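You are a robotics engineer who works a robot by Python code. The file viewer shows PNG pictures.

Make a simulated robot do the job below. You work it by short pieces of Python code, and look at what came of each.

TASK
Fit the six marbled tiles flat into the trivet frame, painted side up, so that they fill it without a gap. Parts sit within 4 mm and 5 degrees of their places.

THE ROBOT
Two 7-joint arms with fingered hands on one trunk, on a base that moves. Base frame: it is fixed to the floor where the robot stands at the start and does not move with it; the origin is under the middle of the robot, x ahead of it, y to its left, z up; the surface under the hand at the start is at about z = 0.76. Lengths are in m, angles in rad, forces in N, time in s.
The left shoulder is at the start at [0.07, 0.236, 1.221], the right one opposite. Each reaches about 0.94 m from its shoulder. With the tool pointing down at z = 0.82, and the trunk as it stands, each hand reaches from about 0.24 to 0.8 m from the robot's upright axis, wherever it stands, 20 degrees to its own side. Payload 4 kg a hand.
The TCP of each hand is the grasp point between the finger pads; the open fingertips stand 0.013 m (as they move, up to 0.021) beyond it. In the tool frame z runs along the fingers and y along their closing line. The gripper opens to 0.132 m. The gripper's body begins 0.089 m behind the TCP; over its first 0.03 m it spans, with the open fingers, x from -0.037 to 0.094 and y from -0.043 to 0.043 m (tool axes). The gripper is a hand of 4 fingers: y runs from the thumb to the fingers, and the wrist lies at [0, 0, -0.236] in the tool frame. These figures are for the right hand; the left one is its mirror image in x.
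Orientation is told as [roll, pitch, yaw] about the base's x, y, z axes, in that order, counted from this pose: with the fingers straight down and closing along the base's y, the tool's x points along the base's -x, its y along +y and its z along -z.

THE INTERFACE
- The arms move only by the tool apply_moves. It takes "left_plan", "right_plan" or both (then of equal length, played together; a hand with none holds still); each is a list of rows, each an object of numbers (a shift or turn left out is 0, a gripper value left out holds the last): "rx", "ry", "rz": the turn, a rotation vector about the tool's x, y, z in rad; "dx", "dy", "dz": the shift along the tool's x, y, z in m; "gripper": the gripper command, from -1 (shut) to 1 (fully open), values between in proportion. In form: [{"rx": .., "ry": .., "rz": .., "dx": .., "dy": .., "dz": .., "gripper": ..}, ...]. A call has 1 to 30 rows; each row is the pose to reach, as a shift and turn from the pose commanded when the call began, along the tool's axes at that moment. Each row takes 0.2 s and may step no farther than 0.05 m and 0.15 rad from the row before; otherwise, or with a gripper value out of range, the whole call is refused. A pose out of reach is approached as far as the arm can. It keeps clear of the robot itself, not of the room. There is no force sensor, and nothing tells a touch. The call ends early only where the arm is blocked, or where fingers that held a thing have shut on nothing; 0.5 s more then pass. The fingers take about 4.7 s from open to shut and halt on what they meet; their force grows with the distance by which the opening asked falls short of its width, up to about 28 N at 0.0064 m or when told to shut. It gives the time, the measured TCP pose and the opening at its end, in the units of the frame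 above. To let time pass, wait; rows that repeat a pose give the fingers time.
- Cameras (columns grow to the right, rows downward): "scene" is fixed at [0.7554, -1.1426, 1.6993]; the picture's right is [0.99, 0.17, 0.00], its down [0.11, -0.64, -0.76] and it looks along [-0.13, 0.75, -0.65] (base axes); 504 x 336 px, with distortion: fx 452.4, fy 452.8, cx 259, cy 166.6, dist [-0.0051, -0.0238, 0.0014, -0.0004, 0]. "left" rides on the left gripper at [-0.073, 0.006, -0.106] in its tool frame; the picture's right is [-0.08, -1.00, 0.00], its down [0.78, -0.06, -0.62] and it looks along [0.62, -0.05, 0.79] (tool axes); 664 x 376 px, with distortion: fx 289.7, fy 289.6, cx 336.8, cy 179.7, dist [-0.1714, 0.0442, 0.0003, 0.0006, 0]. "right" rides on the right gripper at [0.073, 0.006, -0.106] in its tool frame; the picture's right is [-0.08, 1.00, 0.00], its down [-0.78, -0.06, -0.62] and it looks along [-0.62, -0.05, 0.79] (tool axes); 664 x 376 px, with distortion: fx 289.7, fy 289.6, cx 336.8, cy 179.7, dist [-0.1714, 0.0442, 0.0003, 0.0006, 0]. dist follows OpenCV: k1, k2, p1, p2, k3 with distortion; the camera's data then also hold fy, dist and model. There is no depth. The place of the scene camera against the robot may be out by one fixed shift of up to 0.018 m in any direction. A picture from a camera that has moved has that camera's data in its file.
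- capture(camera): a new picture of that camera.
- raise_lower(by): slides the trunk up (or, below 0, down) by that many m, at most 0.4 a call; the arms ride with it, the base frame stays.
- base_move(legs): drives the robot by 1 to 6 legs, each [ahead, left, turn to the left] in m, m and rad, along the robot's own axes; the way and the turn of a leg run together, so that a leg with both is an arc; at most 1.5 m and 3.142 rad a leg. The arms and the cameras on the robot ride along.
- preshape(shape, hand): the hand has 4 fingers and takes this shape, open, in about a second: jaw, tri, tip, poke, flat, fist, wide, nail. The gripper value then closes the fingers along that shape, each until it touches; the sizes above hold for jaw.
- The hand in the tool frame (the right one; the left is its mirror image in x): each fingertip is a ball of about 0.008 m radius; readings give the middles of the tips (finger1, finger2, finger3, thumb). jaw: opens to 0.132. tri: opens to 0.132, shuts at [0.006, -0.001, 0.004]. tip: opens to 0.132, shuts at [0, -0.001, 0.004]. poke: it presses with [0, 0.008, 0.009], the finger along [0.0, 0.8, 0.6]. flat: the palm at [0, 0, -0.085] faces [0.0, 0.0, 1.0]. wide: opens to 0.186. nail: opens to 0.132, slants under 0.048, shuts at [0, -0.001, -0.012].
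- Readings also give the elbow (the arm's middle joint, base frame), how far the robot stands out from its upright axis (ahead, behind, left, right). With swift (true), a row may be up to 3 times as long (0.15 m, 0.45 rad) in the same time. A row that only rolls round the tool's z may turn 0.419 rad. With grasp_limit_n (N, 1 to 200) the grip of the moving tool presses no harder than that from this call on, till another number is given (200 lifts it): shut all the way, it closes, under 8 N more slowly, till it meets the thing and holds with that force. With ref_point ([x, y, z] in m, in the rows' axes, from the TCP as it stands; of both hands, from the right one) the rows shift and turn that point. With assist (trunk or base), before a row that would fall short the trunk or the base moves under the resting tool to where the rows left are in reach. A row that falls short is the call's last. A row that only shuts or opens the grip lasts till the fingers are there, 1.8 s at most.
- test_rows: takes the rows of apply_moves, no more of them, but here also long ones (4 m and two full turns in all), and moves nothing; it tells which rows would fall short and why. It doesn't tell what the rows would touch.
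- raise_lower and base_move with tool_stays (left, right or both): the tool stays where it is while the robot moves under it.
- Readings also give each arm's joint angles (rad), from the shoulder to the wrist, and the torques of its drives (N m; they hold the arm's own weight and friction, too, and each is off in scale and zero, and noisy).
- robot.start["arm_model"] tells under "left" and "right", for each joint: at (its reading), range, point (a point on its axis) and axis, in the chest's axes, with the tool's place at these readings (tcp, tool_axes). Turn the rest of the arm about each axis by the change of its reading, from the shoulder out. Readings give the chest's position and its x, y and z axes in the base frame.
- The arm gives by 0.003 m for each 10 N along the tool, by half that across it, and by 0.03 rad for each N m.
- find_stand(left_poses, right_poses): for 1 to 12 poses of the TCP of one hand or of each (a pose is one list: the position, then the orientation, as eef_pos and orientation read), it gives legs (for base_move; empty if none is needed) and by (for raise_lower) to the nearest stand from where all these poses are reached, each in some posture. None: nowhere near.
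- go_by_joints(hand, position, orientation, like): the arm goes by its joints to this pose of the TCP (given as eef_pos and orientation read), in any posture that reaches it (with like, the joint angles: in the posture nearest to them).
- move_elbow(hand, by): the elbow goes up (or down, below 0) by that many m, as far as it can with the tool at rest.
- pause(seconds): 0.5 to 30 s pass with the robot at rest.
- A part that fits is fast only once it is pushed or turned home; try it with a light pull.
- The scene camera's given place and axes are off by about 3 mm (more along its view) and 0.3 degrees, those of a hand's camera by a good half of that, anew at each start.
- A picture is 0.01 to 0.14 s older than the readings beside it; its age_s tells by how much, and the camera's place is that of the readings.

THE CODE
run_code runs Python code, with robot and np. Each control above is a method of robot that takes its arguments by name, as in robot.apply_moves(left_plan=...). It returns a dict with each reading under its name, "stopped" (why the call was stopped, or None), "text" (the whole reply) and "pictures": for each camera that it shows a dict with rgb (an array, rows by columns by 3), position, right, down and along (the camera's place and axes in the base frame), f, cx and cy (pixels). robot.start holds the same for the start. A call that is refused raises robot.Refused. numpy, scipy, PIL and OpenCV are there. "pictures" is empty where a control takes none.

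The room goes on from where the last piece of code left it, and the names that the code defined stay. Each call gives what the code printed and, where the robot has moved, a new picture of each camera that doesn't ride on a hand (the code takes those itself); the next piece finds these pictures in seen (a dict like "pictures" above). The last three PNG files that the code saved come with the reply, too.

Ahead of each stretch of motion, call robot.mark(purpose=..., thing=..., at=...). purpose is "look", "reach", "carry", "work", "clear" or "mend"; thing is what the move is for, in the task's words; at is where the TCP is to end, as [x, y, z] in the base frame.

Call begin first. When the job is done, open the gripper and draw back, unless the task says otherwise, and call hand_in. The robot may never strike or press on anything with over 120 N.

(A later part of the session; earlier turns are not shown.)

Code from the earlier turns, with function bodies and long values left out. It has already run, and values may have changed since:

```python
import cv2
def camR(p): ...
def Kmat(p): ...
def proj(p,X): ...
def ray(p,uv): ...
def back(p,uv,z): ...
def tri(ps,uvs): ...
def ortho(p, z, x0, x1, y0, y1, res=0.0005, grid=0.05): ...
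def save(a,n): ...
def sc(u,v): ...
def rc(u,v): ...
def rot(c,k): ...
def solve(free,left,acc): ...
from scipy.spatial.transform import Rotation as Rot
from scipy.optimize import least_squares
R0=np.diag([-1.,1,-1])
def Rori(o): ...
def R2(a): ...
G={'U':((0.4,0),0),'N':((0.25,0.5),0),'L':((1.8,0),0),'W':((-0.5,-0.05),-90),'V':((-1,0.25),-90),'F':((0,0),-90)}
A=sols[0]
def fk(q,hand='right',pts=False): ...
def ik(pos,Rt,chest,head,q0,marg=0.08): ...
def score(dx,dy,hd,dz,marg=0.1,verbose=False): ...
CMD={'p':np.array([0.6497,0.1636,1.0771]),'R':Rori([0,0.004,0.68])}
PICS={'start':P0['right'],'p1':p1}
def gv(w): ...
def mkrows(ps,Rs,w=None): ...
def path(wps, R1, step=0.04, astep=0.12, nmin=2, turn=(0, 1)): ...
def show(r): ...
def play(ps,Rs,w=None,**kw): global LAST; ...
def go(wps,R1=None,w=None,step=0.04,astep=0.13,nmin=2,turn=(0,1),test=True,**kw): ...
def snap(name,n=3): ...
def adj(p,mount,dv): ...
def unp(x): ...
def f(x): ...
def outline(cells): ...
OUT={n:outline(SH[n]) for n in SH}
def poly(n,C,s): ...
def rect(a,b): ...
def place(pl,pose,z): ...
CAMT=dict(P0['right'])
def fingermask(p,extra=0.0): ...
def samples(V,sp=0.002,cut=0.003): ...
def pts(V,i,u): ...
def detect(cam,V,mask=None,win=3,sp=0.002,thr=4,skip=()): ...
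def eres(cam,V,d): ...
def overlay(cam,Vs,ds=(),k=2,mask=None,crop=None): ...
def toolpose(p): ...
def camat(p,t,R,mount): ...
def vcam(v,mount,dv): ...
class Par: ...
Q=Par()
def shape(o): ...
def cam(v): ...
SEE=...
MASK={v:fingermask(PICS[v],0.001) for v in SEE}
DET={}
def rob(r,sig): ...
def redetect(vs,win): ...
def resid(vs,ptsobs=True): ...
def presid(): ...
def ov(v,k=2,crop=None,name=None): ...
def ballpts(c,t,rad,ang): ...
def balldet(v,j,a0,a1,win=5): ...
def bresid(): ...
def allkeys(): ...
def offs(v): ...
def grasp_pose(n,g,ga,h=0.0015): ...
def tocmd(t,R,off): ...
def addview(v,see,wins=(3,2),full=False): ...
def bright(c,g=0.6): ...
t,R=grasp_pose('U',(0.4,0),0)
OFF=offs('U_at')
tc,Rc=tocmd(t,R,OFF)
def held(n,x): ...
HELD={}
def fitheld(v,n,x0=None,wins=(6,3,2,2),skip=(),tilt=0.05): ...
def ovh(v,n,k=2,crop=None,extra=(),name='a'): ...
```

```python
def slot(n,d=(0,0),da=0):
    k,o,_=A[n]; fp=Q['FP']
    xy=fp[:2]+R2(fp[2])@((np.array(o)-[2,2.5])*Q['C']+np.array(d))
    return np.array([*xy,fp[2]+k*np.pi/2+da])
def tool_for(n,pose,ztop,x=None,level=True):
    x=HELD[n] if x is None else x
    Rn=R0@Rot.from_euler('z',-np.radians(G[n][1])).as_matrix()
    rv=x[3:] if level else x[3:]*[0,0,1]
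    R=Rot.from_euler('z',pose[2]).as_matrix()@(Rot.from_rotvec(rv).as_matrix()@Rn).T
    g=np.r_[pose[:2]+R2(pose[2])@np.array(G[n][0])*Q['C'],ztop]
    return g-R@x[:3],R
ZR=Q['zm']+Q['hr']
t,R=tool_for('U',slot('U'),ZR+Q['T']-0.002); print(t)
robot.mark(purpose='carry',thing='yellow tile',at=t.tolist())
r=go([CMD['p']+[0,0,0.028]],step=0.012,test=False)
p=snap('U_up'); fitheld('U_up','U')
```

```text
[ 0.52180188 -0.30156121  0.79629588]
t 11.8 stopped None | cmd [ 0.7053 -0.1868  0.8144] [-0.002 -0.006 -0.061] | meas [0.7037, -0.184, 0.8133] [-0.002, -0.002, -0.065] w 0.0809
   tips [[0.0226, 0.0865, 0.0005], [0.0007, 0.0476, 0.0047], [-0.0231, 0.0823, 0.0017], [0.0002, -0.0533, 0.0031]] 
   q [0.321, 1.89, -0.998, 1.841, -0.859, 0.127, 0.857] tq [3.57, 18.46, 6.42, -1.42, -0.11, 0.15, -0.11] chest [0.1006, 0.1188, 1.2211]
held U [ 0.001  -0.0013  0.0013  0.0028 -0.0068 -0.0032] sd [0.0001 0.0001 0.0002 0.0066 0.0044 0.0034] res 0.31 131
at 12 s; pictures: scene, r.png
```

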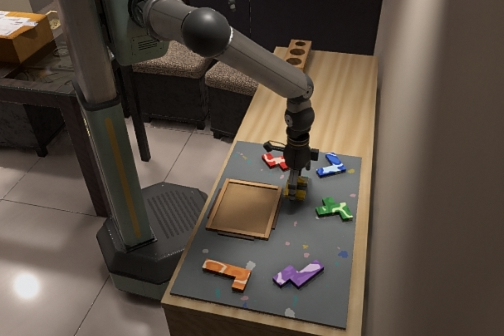

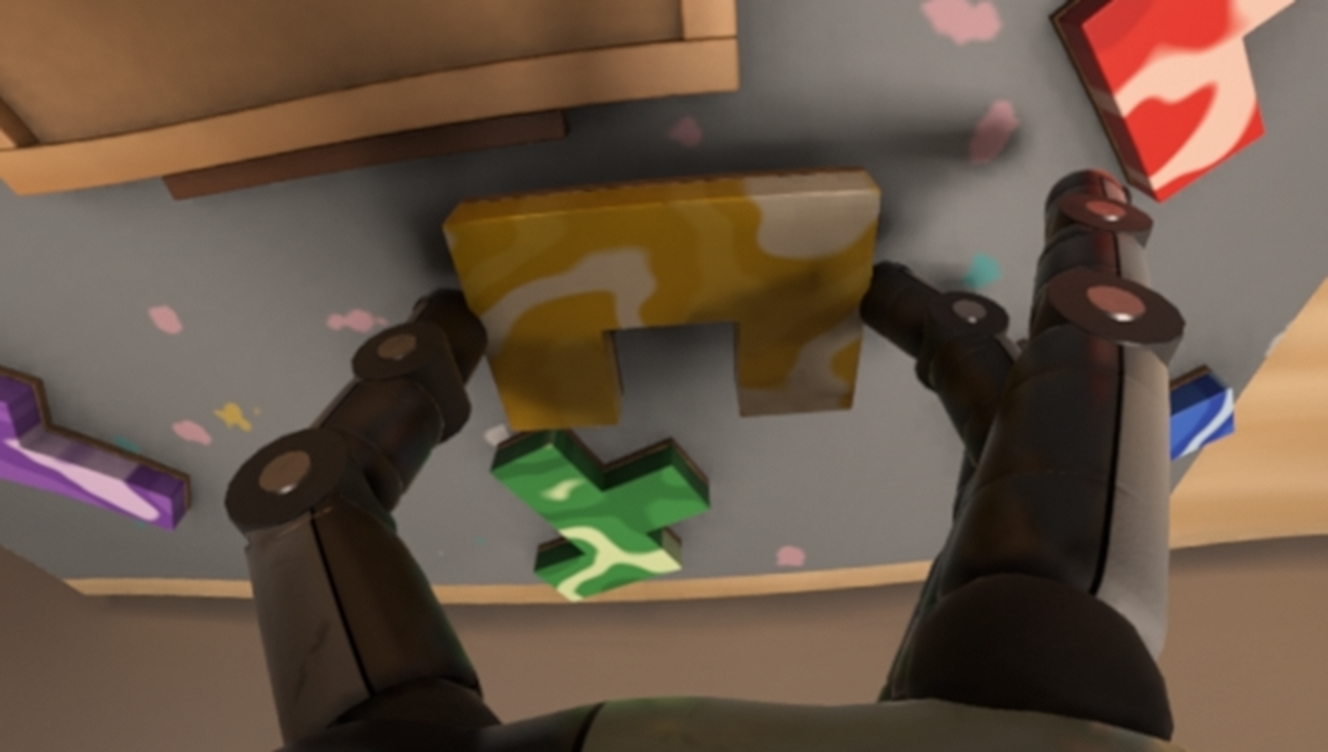

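```python
OFF=(np.array([-0.0015,0.001,0.0005]),np.array([0.0026,0.004,0.0]))
t,R=tool_for('U',slot('U',(0.002,0.002)),ZR+Q['T']+0.007,level=False); tc,Rc=tocmd(t,R,OFF)
r=go([CMD['p']+[-0.03,-0.02,0.01],tc+[0.01,0.007,0.025],tc],Rc,step=0.035)
p=snap('U_over'); addview('U_over',['fi','fo','tF'],wins=(6,3,2),full=True); fitheld('U_over','U'); ovh('U_over','U')
def report(v,n):
    t,R=cam(v)['T']; V=held(n,PICS[v]['held'])@R.T+t; s0=slot(n); W=place(poly(n,Q['C'],Q['s']),s0,0)
    D=(V-W)[:,:2]@R2(Q['FP'][2]); a=V[:,:2]-V[:,:2].mean(0); b=W[:,:2]-W[:,:2].mean(0)
    ang=np.arctan2((b[:,0]*a[:,1]-b[:,1]*a[:,0]).sum(),(a*b).sum())
    print('tile off slot (frame axes, mm)',(D.mean(0)*1e3).round(2),'angle deg',np.degrees(ang).round(2),'bottom over rim mm',((V[:,2]-Q['T']-Q['zm']-Q['hr'])*1e3).round(1))
    tp=PICS[v]['tips']@R.T+t; print('  tip bottoms over rim',((tp[:,2]-[.008,.008,.008,.0093]-Q['zm']-Q['hr'])*1e3).round(1))
report('U_over','U')
for k in ['zm','T','hr','C','s','a','b','rw','FP','mount']: print(k,Q.v[k].round(4),Q.sd[k].round(4))
```

```text
test: 8 every row is in reach
right fingertips at the last pose, as now bent (base frame): [[0.505, -0.212, 0.804], [0.526, -0.252, 0.799], [0.551, -0.219, 0.802], [0.52, -0.353, 0.801]]
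t 13.8 stopped None | cmd [ 0.5253 -0.3008  0.805 ] [-0.002 -0.004 -0.057] | meas [0.525, -0.3045, 0.8057] [0.0, -0.003, -0.059] w 0.0809
   tips [[0.0226, 0.0865, 0.0005], [0.0007, 0.0476, 0.0047], [-0.0224, 0.0826, 0.0014], [0.0002, -0.0533, 0.0031]] 
   q [0.398, 2.215, -1.721, 2.115, -0.272, 0.061, 0.627] tq [-3.38, 16.93, 2.1, -0.45, -0.05, -0.14, -0.08] chest [0.0991, 0.1182, 1.2214]
U_over dv [-0.0003  0.0008  0.0001  0.0004  0.0001  0.0021] {'fi': (137, 0.21), 'fo': (176, 0.16), 'tF': (30, 0.31)}
  offs [[-0.0009, -0.0028, 0.0016], [0.0032, 0.0008, 0.0]]
held U [ 0.0011 -0.0015  0.0011 -0.0022 -0.005  -0.0044] sd [0.0001 0.0001 0.0002 0.0055 0.0039 0.0031] res 0.33 133
tile off slot (frame axes, mm) [ 2.66 -1.48] angle deg 0.01 bottom over rim mm [8.2 8.7 8.8 8.6 8.6 8.9 9.  8.5]
  tip bottoms over rim [16.3 12.2 15.6 12.4]
zm [0.7697] [0.0007]
T [0.0152] [0.0003]
hr [0.0121] [0.0004]
C [0.0299] [0.0001]
s [0.0003] [0.0001]
a [0.151] [0.0003]
b [0.181] [0.0003]
rw [0.0117] [0.]
FP [ 0.5709 -0.2612 -0.0527] [0.0004 0.0004 0.0014]
mount [-0.0005  0.0014  0.0004  0.0006  0.0027  0.0004] [0.0003 0.0003 0.0005 0.001  0.0011 0.0012]
at 14 s; pictures: scene, r.png, a.png
```

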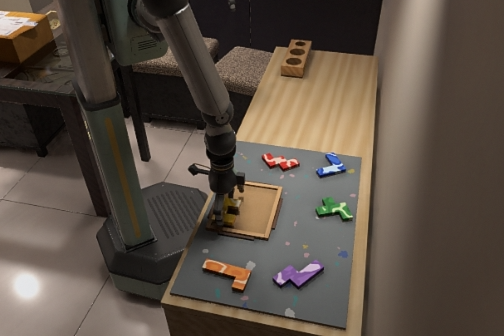

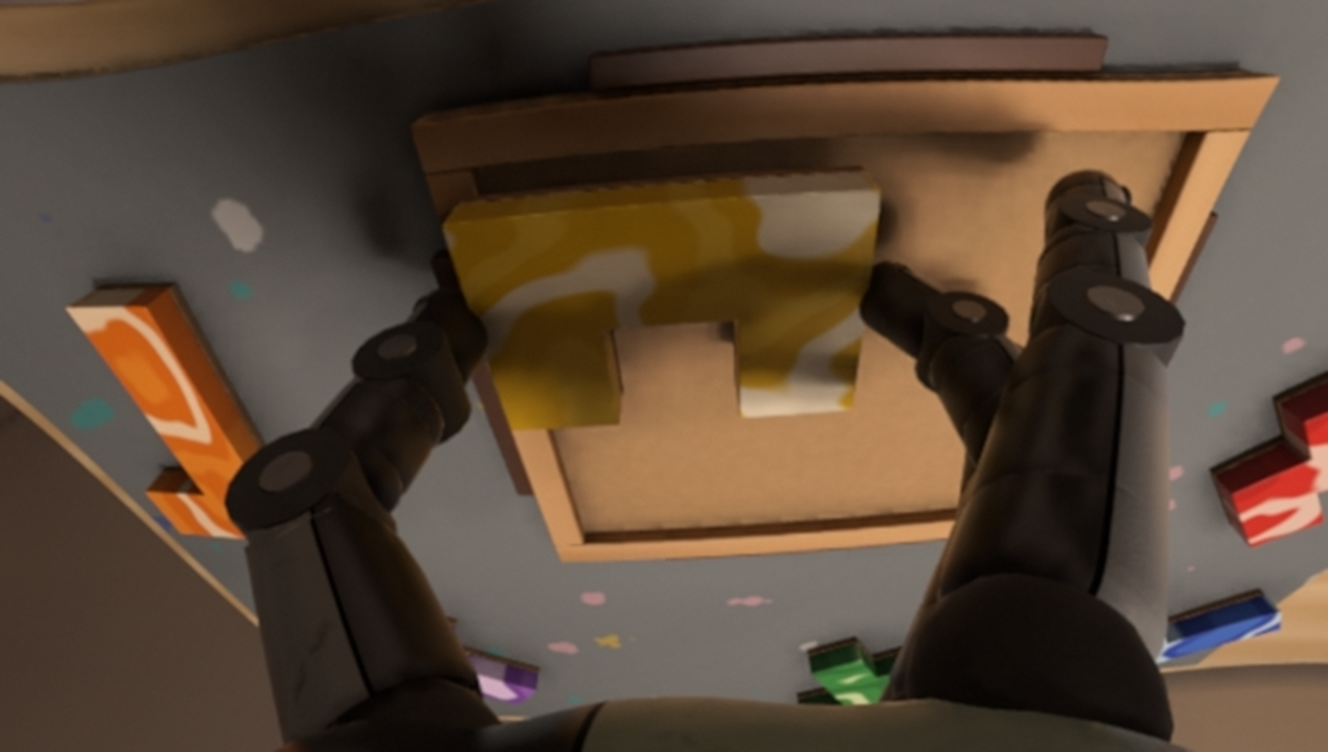

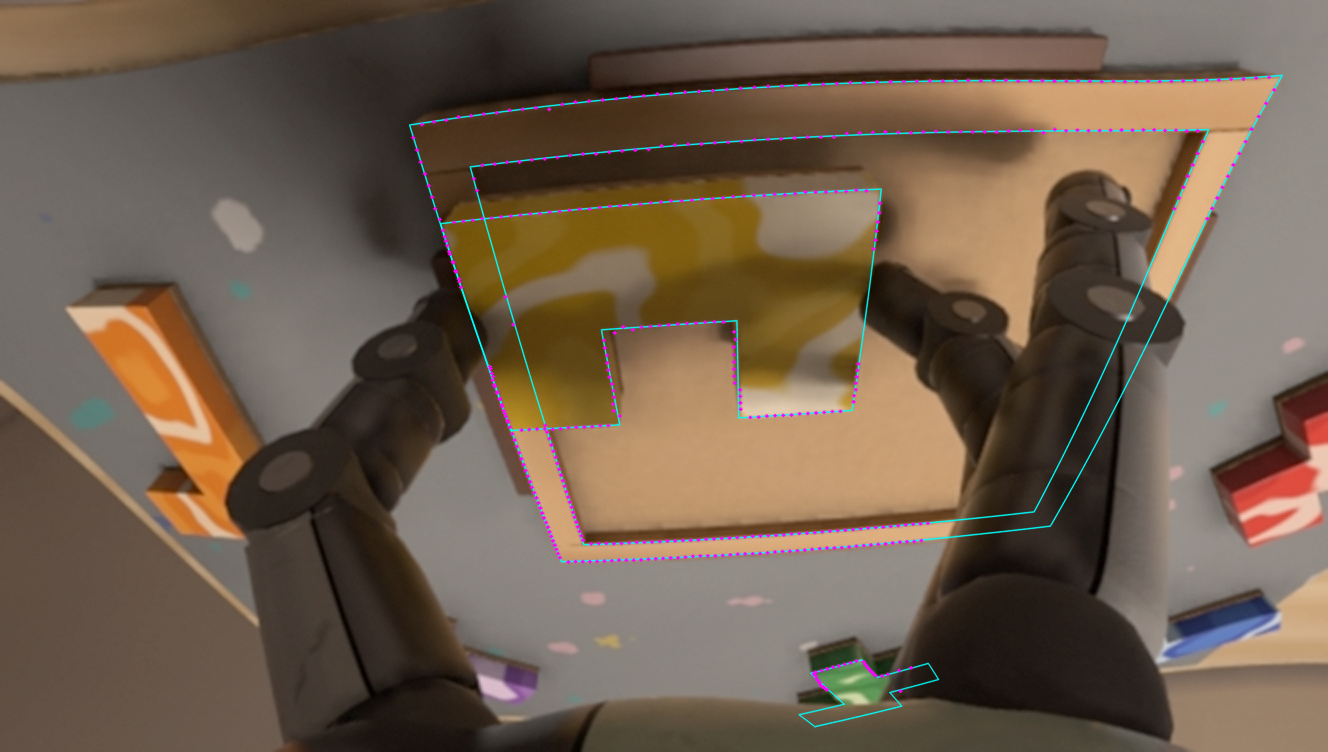

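```python
c=cam('U_over')
for dz in (0.006,0.007,0.008,0.009):
    V=place(rect(Q['a'],Q['b']),Q['FP'],Q['zm']+Q['hr']-dz); d=detect(c,V,MASK['U_over'],2.5,skip=(0,3))
    e=eres(c,V,d); print(dz,[round(float(np.median(e[d['i']==i])),2) for i in (1,2)])
def prism_mask(c,V,down,m,grow=3):
    mm=np.zeros_like(m)
    def fill(W):
        uv=np.concatenate([proj(c,a+(b-a)*np.linspace(0,1,8)[:,None]) for a,b in zip(W,np.roll(W,-1,0))])
        cv2.fillPoly(mm,[np.clip(uv,-3000,3000).round().astype(np.int32)],1)
    fill(V)
    for a,b in zip(V,np.roll(V,-1,0)): fill(np.array([a,b,b+down,a+down]))
    return m|(cv2.dilate(mm,np.ones((2*grow+1,2*grow+1),np.uint8)) if grow else mm)
PLACED=[]
def shape(o):
    if o=='fi': return place(rect(Q['a'],Q['b']),Q['FP'],Q['zm']+Q['hr'])
    if o=='fo': return place(rect(Q['a']+2*Q['rw'],Q['b']+2*Q['rw']),Q['FP'],Q['zm']+Q['hr'])
    if o[0]=='t': return place(poly(o[1],Q['C'],Q['s']),Q[o],Q['zm']+Q['T'])
    if o[0]=='p': return place(poly(o[1],Q['C'],Q['s']),Q[o],Q['zm']+Q['T']+Q['hf'])
Q.add('hf',0.004,0.002)
def redetect(vs,win):
    for v in vs:
        c=cam(v); mf=MASK[v]
        for o in SEE[v]:
            if o[0]=='p': mf=prism_mask(c,shape(o),np.array([0,0,-(Q['T']+Q['hf']-Q['hr'])]),mf,2 if not v.startswith('scene') else 0)
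        for o in SEE[v]: DET[v,o]=detect(c,shape(o),mf if o[0]=='f' else MASK[v],win if not v.startswith('scene') else min(win,1.5),sp=0.003 if v not in ('scene','start','p1') else 0.006,thr=3)
def addview(v,see,wins=(6,3,2),full=False,hold=None,free=()):
    Q.add('v'+v,np.zeros(6),[.0006]*3+[.0015]*3); SEE[v]=see; MASK[v]=fingermask(PICS[v],0.002)
    if hold:
        x=fitheld(v,hold); MASK[v]=prism_mask(adj(CAMT,Q['mount'],np.zeros(6)),held(hold,x),np.array([0,0,Q['T']]),MASK[v])
    for win in wins:
        redetect([v],win)
        if full: Q.solve(allkeys(),lambda:resid(SEE)+presid()+bresid())
        else: Q.solve(['v'+v]+list(free),lambda:resid([v]))
    print(v,'dv',Q['v'+v].round(4),{o:(len(DET[v,o]['i']),round(float(np.mean(np.abs(eres(cam(v),shape(o),DET[v,o])))),2)) for o in SEE[v] if DET[v,o]})
    print('  offs',np.round(offs(v),4).tolist(),[(k,Q.v[k].round(4).tolist()) for k in free])
addview('U_over',['fi','fo','tL','tW'],wins=(3,2),full=True,hold='U'); report('U_over','U')
ZR=Q['zm']+Q['hr']
t,R=tool_for('U',slot('U',(0.0008,0.0008)),ZR+Q['T']-0.0022,level=False); tc,Rc=tocmd(t,R,offs('U_over'))
r=play([tc+[0,0,0.007],tc+[0,0,0.003],tc],[Rc]*3)
p=snap('U_in'); addview('U_in',['fi','fo'],hold='U'); report('U_in','U'); ovh('U_in','U')
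```

```text
0.006 [-0.12, 0.12]
0.007 [-1.12, -1.25]
0.008 [-2.12, -0.75]
0.009 [1.0, -1.69]
held U [ 0.0011 -0.0015  0.0011 -0.0021 -0.005  -0.0043] sd [0.0001 0.0001 0.0002 0.0055 0.0039 0.0031] res 0.33 133
U_over dv [-0.0003  0.0009  0.0001  0.0003  0.0003  0.0019] {'fi': (130, 0.21), 'fo': (159, 0.16), 'tL': (80, 0.22)}
  offs [[-0.001, -0.0027, 0.0016], [0.0031, 0.001, -0.0002]] []
tile off slot (frame axes, mm) [ 2.66 -1.52] angle deg 0.02 bottom over rim mm [8.3 8.7 8.8 8.6 8.7 8.9 9.  8.5]
  tip bottoms over rim [16.4 12.2 15.6 12.4]
t 14.8 stopped None | cmd [ 0.5236 -0.2984  0.7942] [-0.003 -0.001 -0.057] | meas [0.521, -0.3009, 0.7953] [0.0, -0.002, -0.059] w 0.0809
   tips [[0.0226, 0.0865, 0.0005], [0.0007, 0.0476, 0.0047], [-0.0224, 0.0826, 0.0014], [0.0002, -0.0533, 0.0031]] 
   q [0.401, 2.182, -1.733, 2.11, -0.264, 0.035, 0.632] tq [-2.4, 16.91, 1.87, -0.4, 0.05, -0.06, -0.16] chest [0.0991, 0.1185, 1.2214]
held U [ 0.001  -0.0014  0.0011 -0.0018 -0.0055 -0.0044] sd [0.0001 0.0001 0.0002 0.0057 0.0038 0.0031] res 0.31 133
U_in dv [ 0.0014  0.0008 -0.0003 -0.0006 -0.0002  0.0015] {'fi': (102, 0.24), 'fo': (170, 0.18)}
  offs [[-0.001, -0.0012, 0.0011], [0.0032, -0.0008, 0.0001]] []
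tile off slot (frame axes, mm) [0.74 2.42] angle deg 0.02 bottom over rim mm [-3.  -2.6 -2.5 -2.8 -2.7 -2.5 -2.4 -2.9]
  tip bottoms over rim [5.1 0.9 4.2 1.2]
at 15 s; pictures: scene, r.png, a.png
```

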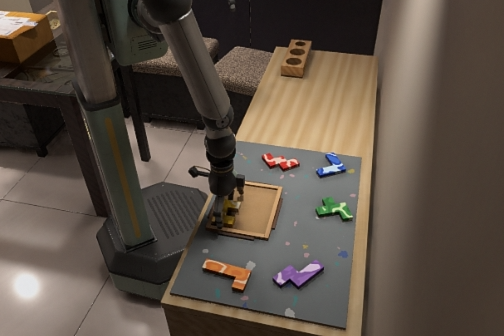

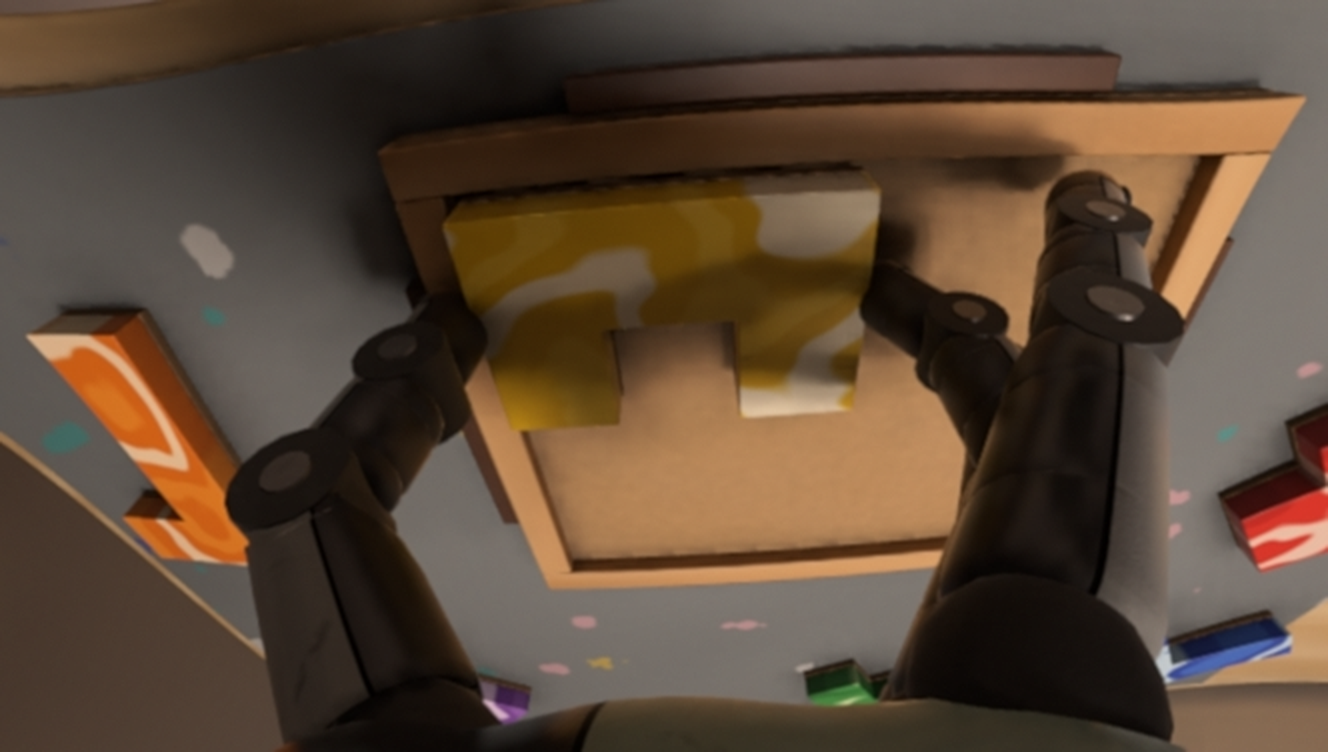

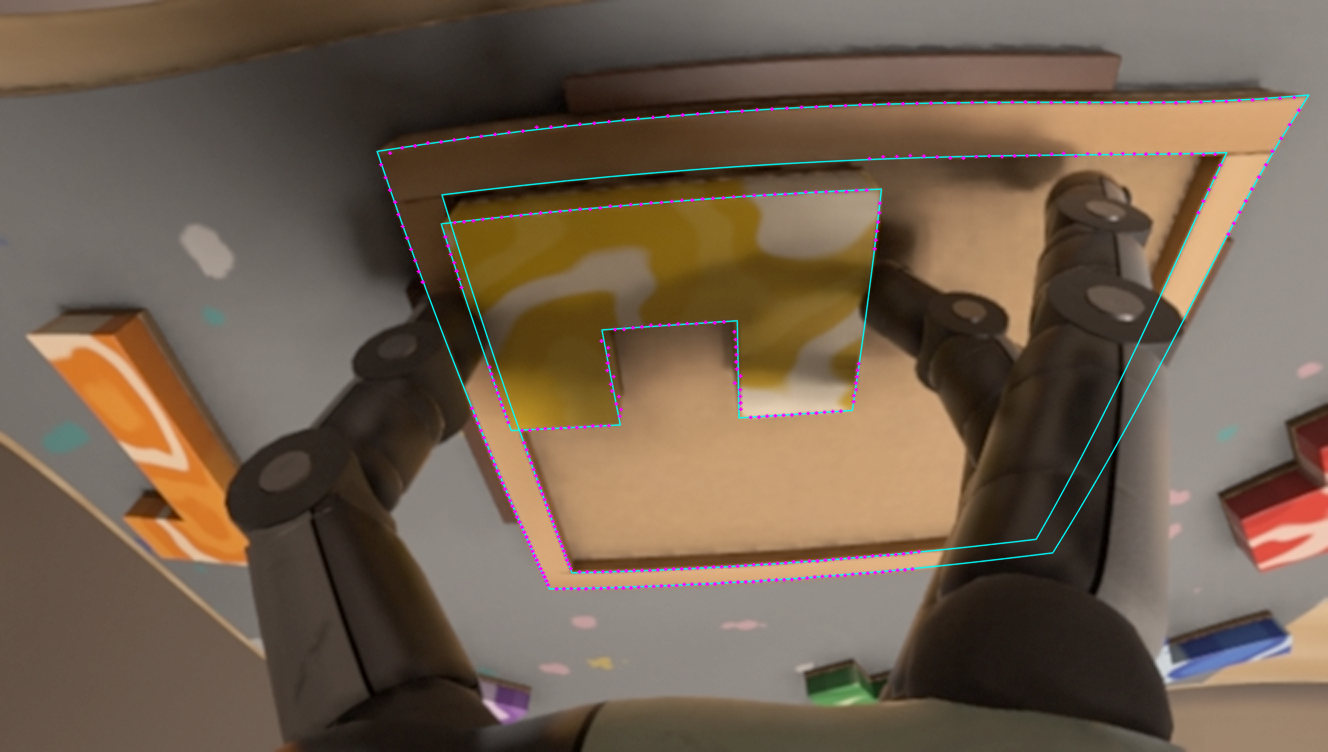

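```python
Q.add('hf',0.006,0.001)
t,R=tool_for('U',slot('U',(-0.0009,-0.0009)),ZR+Q['T']-0.003,level=False); tc,Rc=tocmd(t,R,offs('U_in'))
r=play([(tc+CMD['p'])/2,tc],[CMD['R']]*2)
p=snap('U_in2'); addview('U_in2',['fi','fo'],hold='U'); report('U_in2','U')
save(overlay(bright(cam('U_in2')),[],[],k=5,crop=(170,50,490,240)),'a.png')
```

```text
t 15.4 stopped None | cmd [ 0.5218 -0.3016  0.7939] [-0.003 -0.001 -0.057] | meas [0.5212, -0.3008, 0.7943] [-0.002, -0.002, -0.058] w 0.0809
   tips [[0.0226, 0.0865, 0.0005], [0.0007, 0.0476, 0.0047], [-0.0224, 0.0826, 0.0014], [0.0002, -0.0533, 0.0031]] 
   q [0.401, 2.183, -1.742, 2.108, -0.257, 0.037, 0.627] tq [-2.84, 17.12, 0.95, -0.54, -0.15, 0.1, -0.11] chest [0.0991, 0.1185, 1.2214]
held U [ 0.001  -0.0013  0.0011 -0.0002 -0.0067 -0.0042] sd [0.0001 0.0001 0.0002 0.0057 0.0038 0.0031] res 0.31 133
U_in2 dv [ 0.0002 -0.0001  0.0001  0.0001  0.0005  0.0007] {'fi': (96, 0.23), 'fo': (168, 0.17)}
  offs [[-0.001, 0.0001, 0.001], [0.0019, -0.0003, 0.0005]] []
tile off slot (frame axes, mm) [-0.87  0.47] angle deg 0.03 bottom over rim mm [-3.3 -2.8 -2.8 -3.1 -3.1 -2.9 -2.9 -3.4]
  tip bottoms over rim [4.6 0.5 3.7 0.9]
at 15 s; pictures: scene, r.png, a.png
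```

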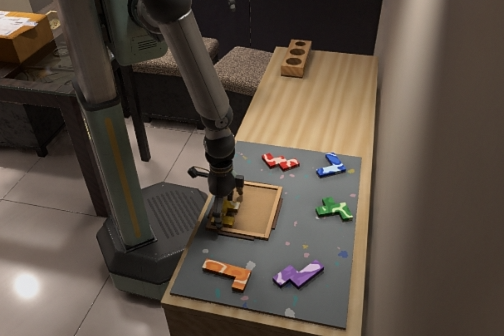

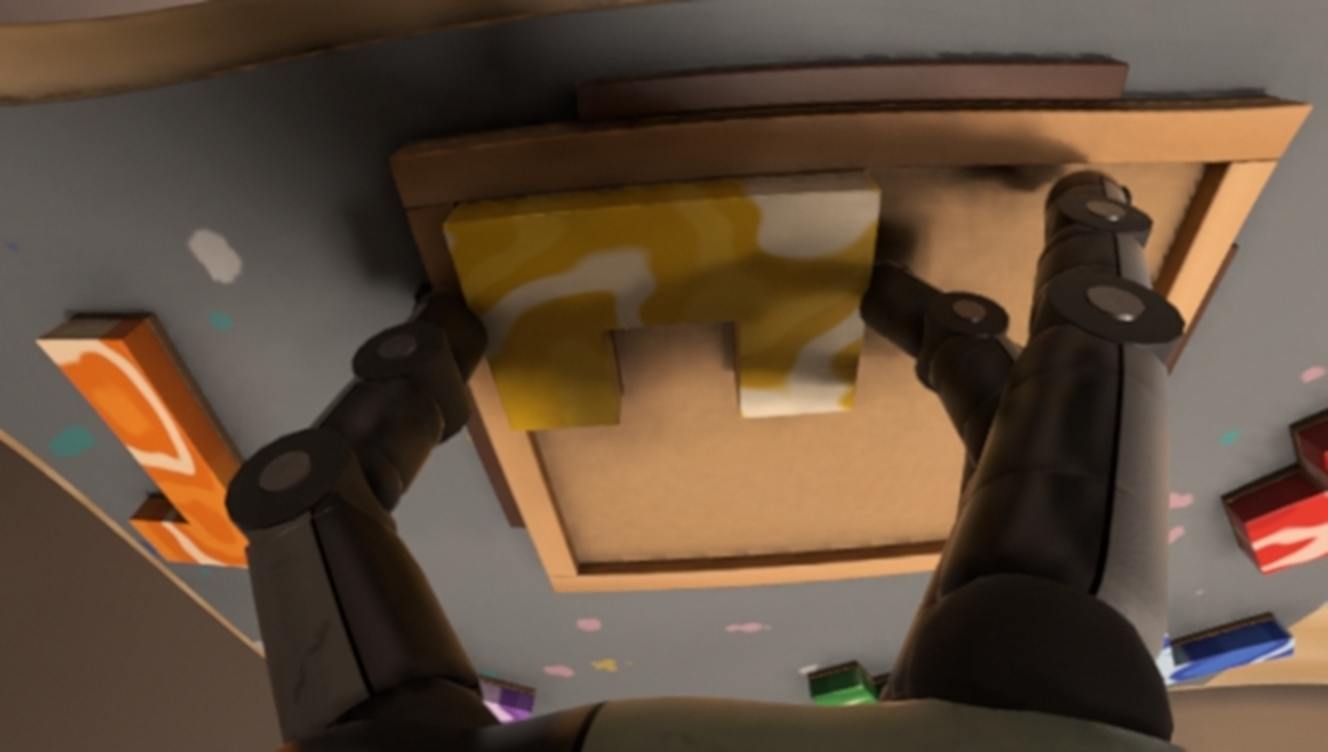

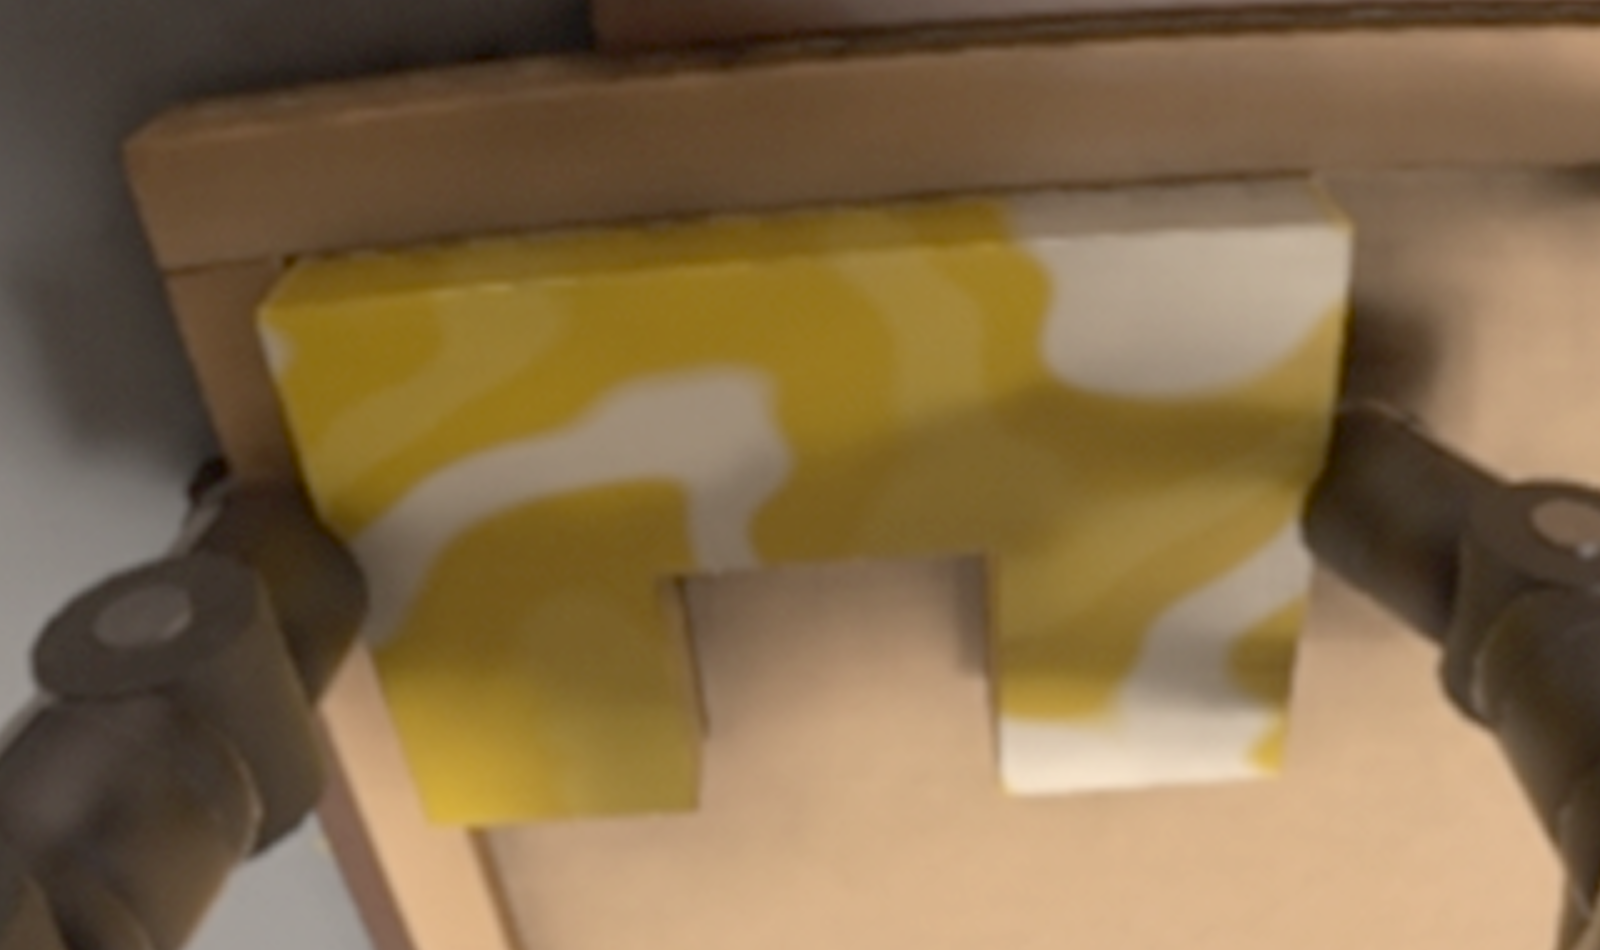

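```python
def fr(dx,dy,dz=0): return np.r_[R2(Q['FP'][2])@np.array([dx,dy]),dz]
tc=CMD['p']+fr(0,-0.0017)
r=play([tc],[CMD['R']])
p=snap('U_in3'); addview('U_in3',['fi','fo'],hold='U'); report('U_in3','U')
robot.mark(purpose='clear',thing='yellow tile',at=(CMD['p']+[0,0,0.03]).tolist())
r=play([tc],[CMD['R']],w=0.098)
Q.add('pU',slot('U',(-0.0008,-0.0008)),[.005,.005,.05])
p=snap('U_rel'); addview('U_rel',['fi','fo','pU'],free=['pU','hf'],wins=(4,3,2)); ov('U_rel',name='a')
def slotoff(n):
    V=shape('p'+n); W=place(poly(n,Q['C'],Q['s']),slot(n),0)
    print(n,'off slot mm',((V-W)[:,:2].mean(0)@R2(Q['FP'][2])*1e3).round(2),'deg',np.degrees((Q['p'+n][2]-slot(n)[2]+np.pi)%(2*np.pi)-np.pi).round(2))
slotoff('U')
```

```text
t 15.9 stopped None | cmd [ 0.5217 -0.3033  0.7939] [-0.003 -0.001 -0.057] | meas [0.5196, -0.3027, 0.794] [-0.003, -0.002, -0.058] w 0.0809
   tips [[0.0226, 0.0865, 0.0005], [0.0007, 0.0476, 0.0047], [-0.0224, 0.0826, 0.0014], [0.0002, -0.0533, 0.0031]] 
   q [0.401, 2.18, -1.749, 2.105, -0.251, 0.038, 0.623] tq [-3.41, 16.03, 1.09, -1.03, -0.31, 0.06, -0.15] chest [0.0993, 0.1185, 1.2214]
held U [ 0.0009 -0.0013  0.0011  0.0002 -0.0146 -0.0029] sd [0.0001 0.0001 0.0002 0.0056 0.0038 0.0031] res 0.27 132
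U_in3 dv [ 0.0009  0.0006 -0.0005  0.0001  0.0003  0.0015] {'fi': (95, 0.21), 'fo': (169, 0.19)}
  offs [[-0.0011, 0.0004, 0.0001], [0.0009, -0.0005, 0.0003]] []
tile off slot (frame axes, mm) [-1.   -0.86] angle deg -0.06 bottom over rim mm [-4.3 -3.4 -3.4 -3.9 -4.  -3.5 -3.6 -4.5]
  tip bottoms over rim [ 3.6 -0.5  2.8 -0. ]
t 17.6 stopped None | cmd [ 0.5217 -0.3033  0.7939] [-0.003 -0.001 -0.057] | meas [0.5193, -0.3029, 0.794] [-0.002, -0.001, -0.059] w 0.0983
   tips [[0.0227, 0.0981, -0.0083], [0.0002, 0.0571, 0.0051], [-0.0232, 0.1022, -0.0122], [0.0, -0.0602, 0.004]] 
   q [0.401, 2.18, -1.749, 2.105, -0.253, 0.038, 0.623] tq [-3.48, 16.26, 1.83, -0.44, -0.06, -0.01, -0.05] chest [0.099, 0.1185, 1.2214]
U_rel dv [ 0.0008  0.0006 -0.0005 -0.0004  0.      0.0018] {'fi': (103, 0.23), 'fo': (174, 0.17), 'pU': (104, 0.25)}
  offs [[-0.0014, 0.0002, 0.0001], [0.0008, -0.0002, 0.0001]] [('pU', [0.5079, -0.3034, -0.0553]), ('hf', [0.005])]
U off slot mm [-0.8  -0.78] deg -0.12
at 18 s; pictures: scene, r.png, a.png
```

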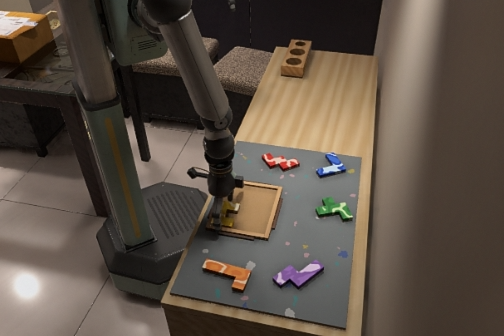

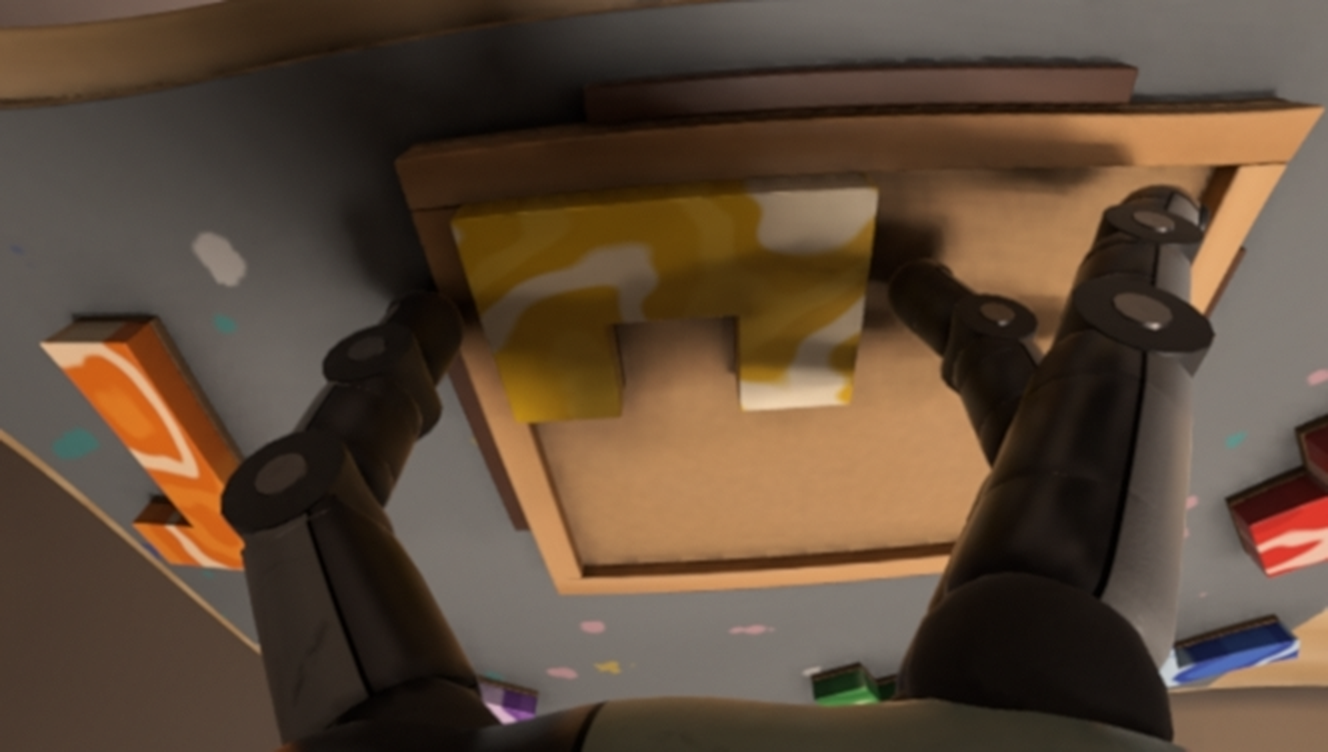

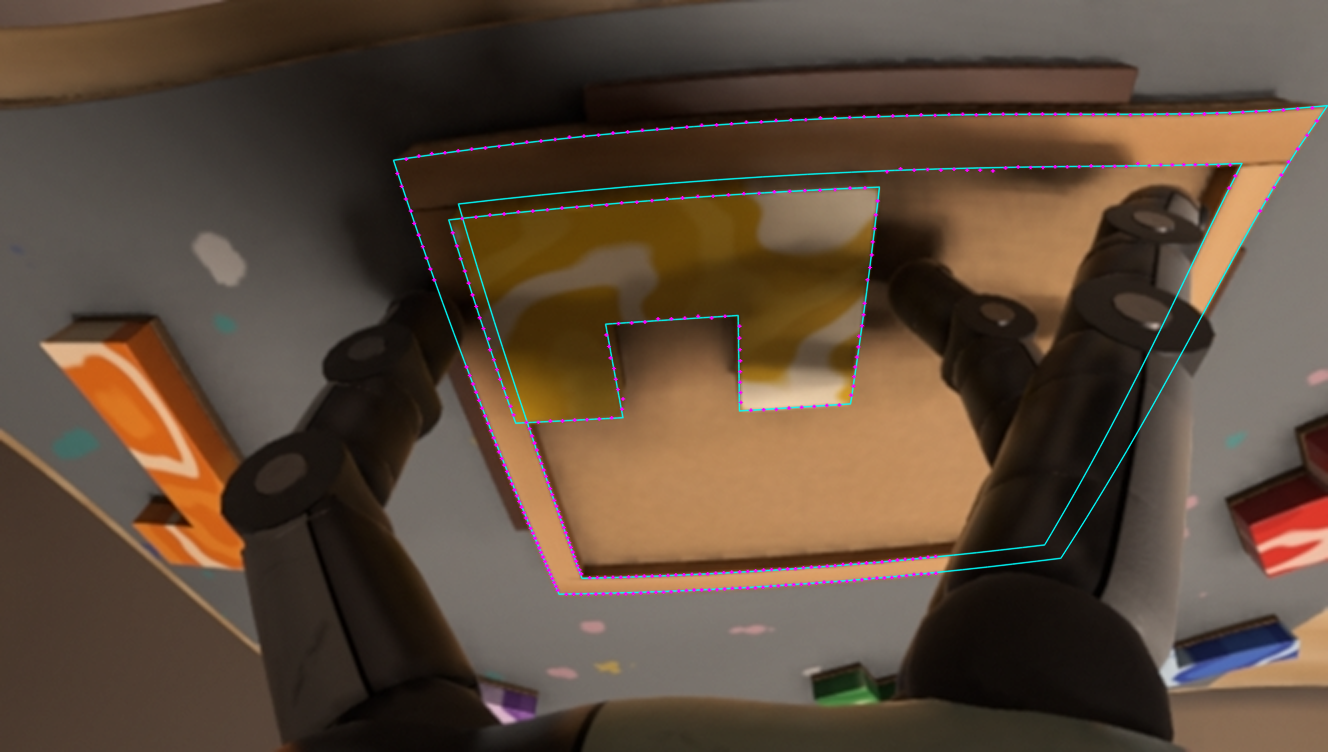

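```python
Q.add('hf',0.005,0.0005)
def path(wps,R1,step=0.04,astep=0.12,nmin=2,turn=(0,1)):
    cp=np.array([CMD['p']]+[np.array(w,float) for w in wps])
    from scipy.special import comb
    t=np.linspace(0,1,400); m=len(cp)-1
    B=sum(comb(m,i)*(t**i*(1-t)**(m-i))[:,None]*cp[i] for i in range(m+1))
    s=np.r_[0,np.cumsum(np.linalg.norm(np.diff(B,axis=0),axis=1))]+np.linspace(0,1e-9,400)
    rv=Rot.from_matrix(CMD['R'].T@R1).as_rotvec()
    for n in range(nmin,60):
        u=np.arange(0,n+1)/n; e=0.08*u+0.92*(3*u**2-2*u**3)
        ps=np.stack([np.interp(e*s[-1],s,B[:,k]) for k in range(3)],1)
        a=np.clip((u-turn[0])/(turn[1]-turn[0]),0,1); a=0.6*a+0.4*(3*a**2-2*a**3)
        if np.linalg.norm(np.diff(ps,axis=0),axis=1).max()<=step and np.diff(a).max()*np.linalg.norm(rv)<=astep: break
    return ps[1:],[CMD['R']@Rot.from_rotvec(rv*x).as_matrix() for x in a[1:]]
G['N']=((0.29,0.5),0)
OFF=(np.array([-0.0014,0.0,0.0006]),np.array([0.0024,0.002,0.0]))
def reach(n,name,w0,w1,hov=0.035,up=0.09):
    t,R=grasp_pose(n,*G[n]); tc,Rc=tocmd(t,R,OFF)
    robot.mark(purpose='reach',thing=name,at=t.tolist())
    ps,Rs=path([CMD['p']+[0,0,up*0.6],CMD['p']+[0,0,up],tc+[0,0,hov+0.05],tc+[0,0,hov]],Rc,step=0.045,astep=0.14,turn=(0.15,0.95))
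    k=int(np.argmax(ps[:,2]>CMD['p'][2]+0.015)); ws=[w0 if i<=k else w1 for i in range(len(ps))]
    tt=robot.test_rows(right_plan=mkrows(ps,Rs,ws)); print(len(ps),tt['text'])
    assert 'every row is in reach' in tt['text']
    return play(ps,Rs,ws)
r=reach('N','purple tile',0.098,0.072)
p=snap('N_hover'); addview('N_hover',['tN'],wins=(6,3,2),full=True); ov('N_hover',name='a')
print('want',grasp_pose('N',*G['N'])[0],'is',cam('N_hover')['T'][0],Q['tN'])
```

```text
11 every row is in reach
right fingertips at the last pose, as now bent (base frame): [[0.648, -0.423, 0.828], [0.695, -0.432, 0.815], [0.675, -0.386, 0.832], [0.785, -0.507, 0.816]]
t 20.3 stopped None | cmd [ 0.7407 -0.4687  0.8208] [-0.003  0.001  0.88 ] | meas [0.7391, -0.4672, 0.8218] [-0.002, -0.005, 0.876] w 0.0714
   tips [[0.0232, 0.1028, -0.0115], [-0.0005, 0.043, 0.0044], [-0.0232, 0.1022, -0.0122], [0.0002, -0.0445, 0.0036]] 
   q [-0.086, 1.829, -1.276, 1.014, -0.279, 0.796, -0.323] tq [0.79, 25.35, 0.45, -5.74, 0.07, -0.01, -0.02] chest [0.0998, 0.1188, 1.222]
N_hover dv [-0.0003 -0.0001 -0.0002 -0.0001  0.0001 -0.0001] {'tN': (104, 0.34)}
  offs [[-0.0018, 0.0005, 0.0012], [0.0053, -0.002, -0.0029]] []
want [ 0.73970749 -0.46881623  0.78607455] is [ 0.73890522 -0.46813523  0.82197531] [ 0.74573469 -0.48505248  0.88103521]
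at 20 s; pictures: scene, r.png, a.png
```

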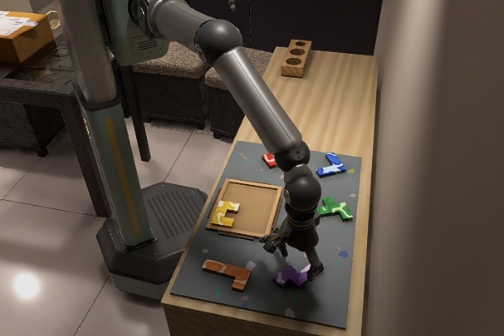

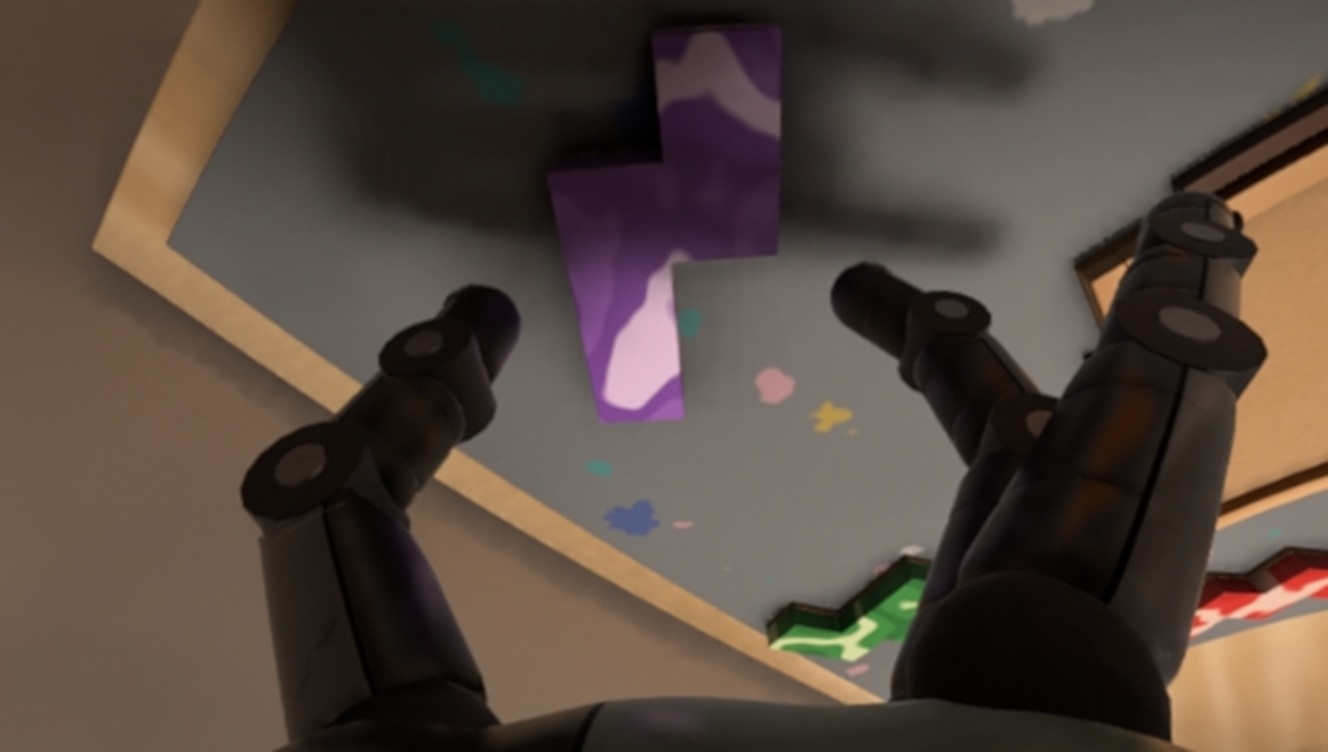

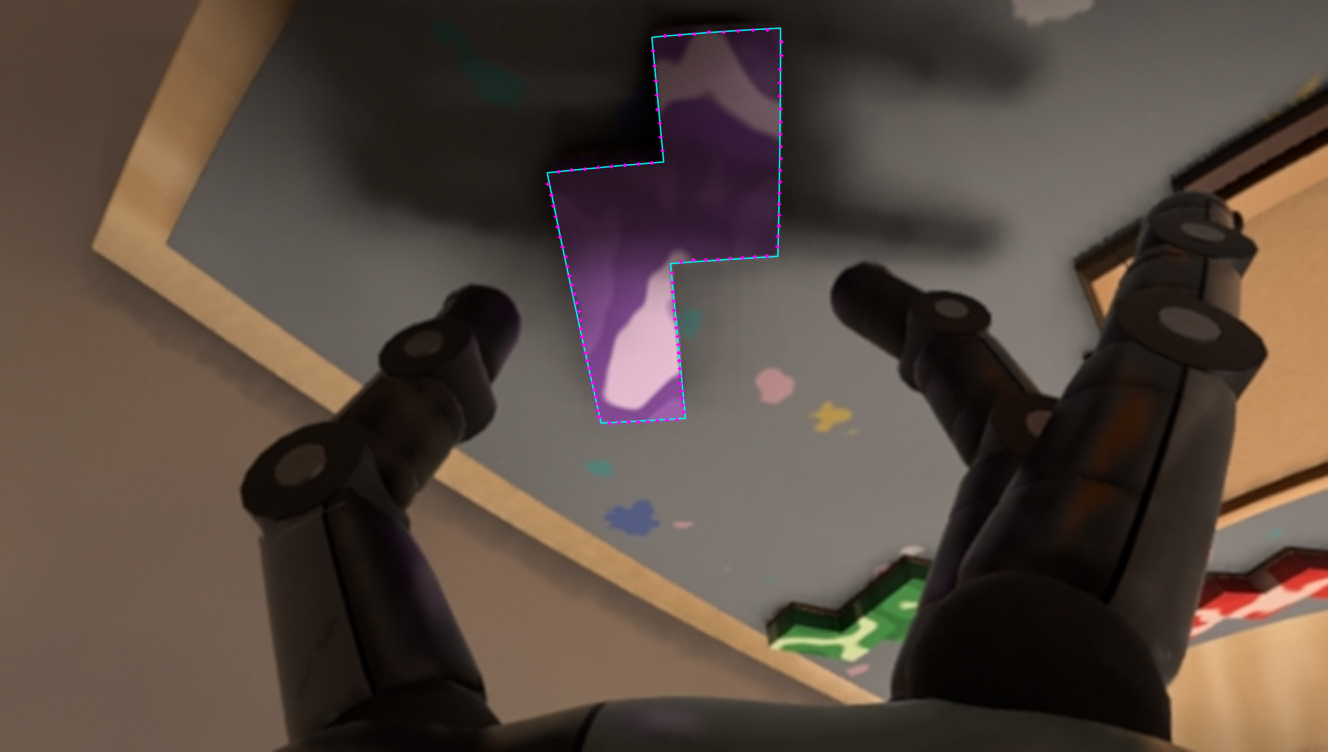

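```python
def lower(n,v,w,see,h=0.0015):
    t,R=grasp_pose(n,*G[n],h); tc,Rc=tocmd(t,R,offs(v))
    go([tc+[0,0,0.015],tc+[0,0,0.0003]],Rc,w=w,step=0.013,test=False)
    nv=n+'_at'; snap(nv); addview(nv,see,wins=(6,3,2))
    t1,R1=cam(nv)['T']; print('err in tool axes mm',(R.T@(t1-t)*1e3).round(2),'rot',Rot.from_matrix(R.T@R1).as_rotvec().round(4))
lower('N','N_hover',0.072,['tN']); ov('N_at',name='r')
```

```text
t 21.5 stopped None | cmd [ 0.7415 -0.4693  0.7852] [-0.002  0.005  0.884] | meas [0.7401, -0.4678, 0.7833] [-0.002, 0.005, 0.882] w 0.0714
   tips [[0.0232, 0.1028, -0.0115], [-0.0005, 0.043, 0.0044], [-0.0232, 0.1022, -0.0122], [0.0002, -0.0445, 0.0036]] 
   q [-0.166, 1.733, -1.176, 0.934, -0.318, 0.771, -0.367] tq [0.71, 25.21, 1.04, -5.64, -0.13, -0.11, -0.1] chest [0.1001, 0.1188, 1.222]
N_at dv [-0.0005 -0.0001  0.001   0.0003 -0.0004  0.001 ] {'tN': (104, 0.28)}
  offs [[-0.0019, 0.0012, -0.0009], [0.0016, -0.0008, 0.0001]] []
err in tool axes mm [-0.47  0.52  1.84] rot [ 0.0015  0.0036 -0.003 ]
at 22 s; pictures: scene, r.png
```

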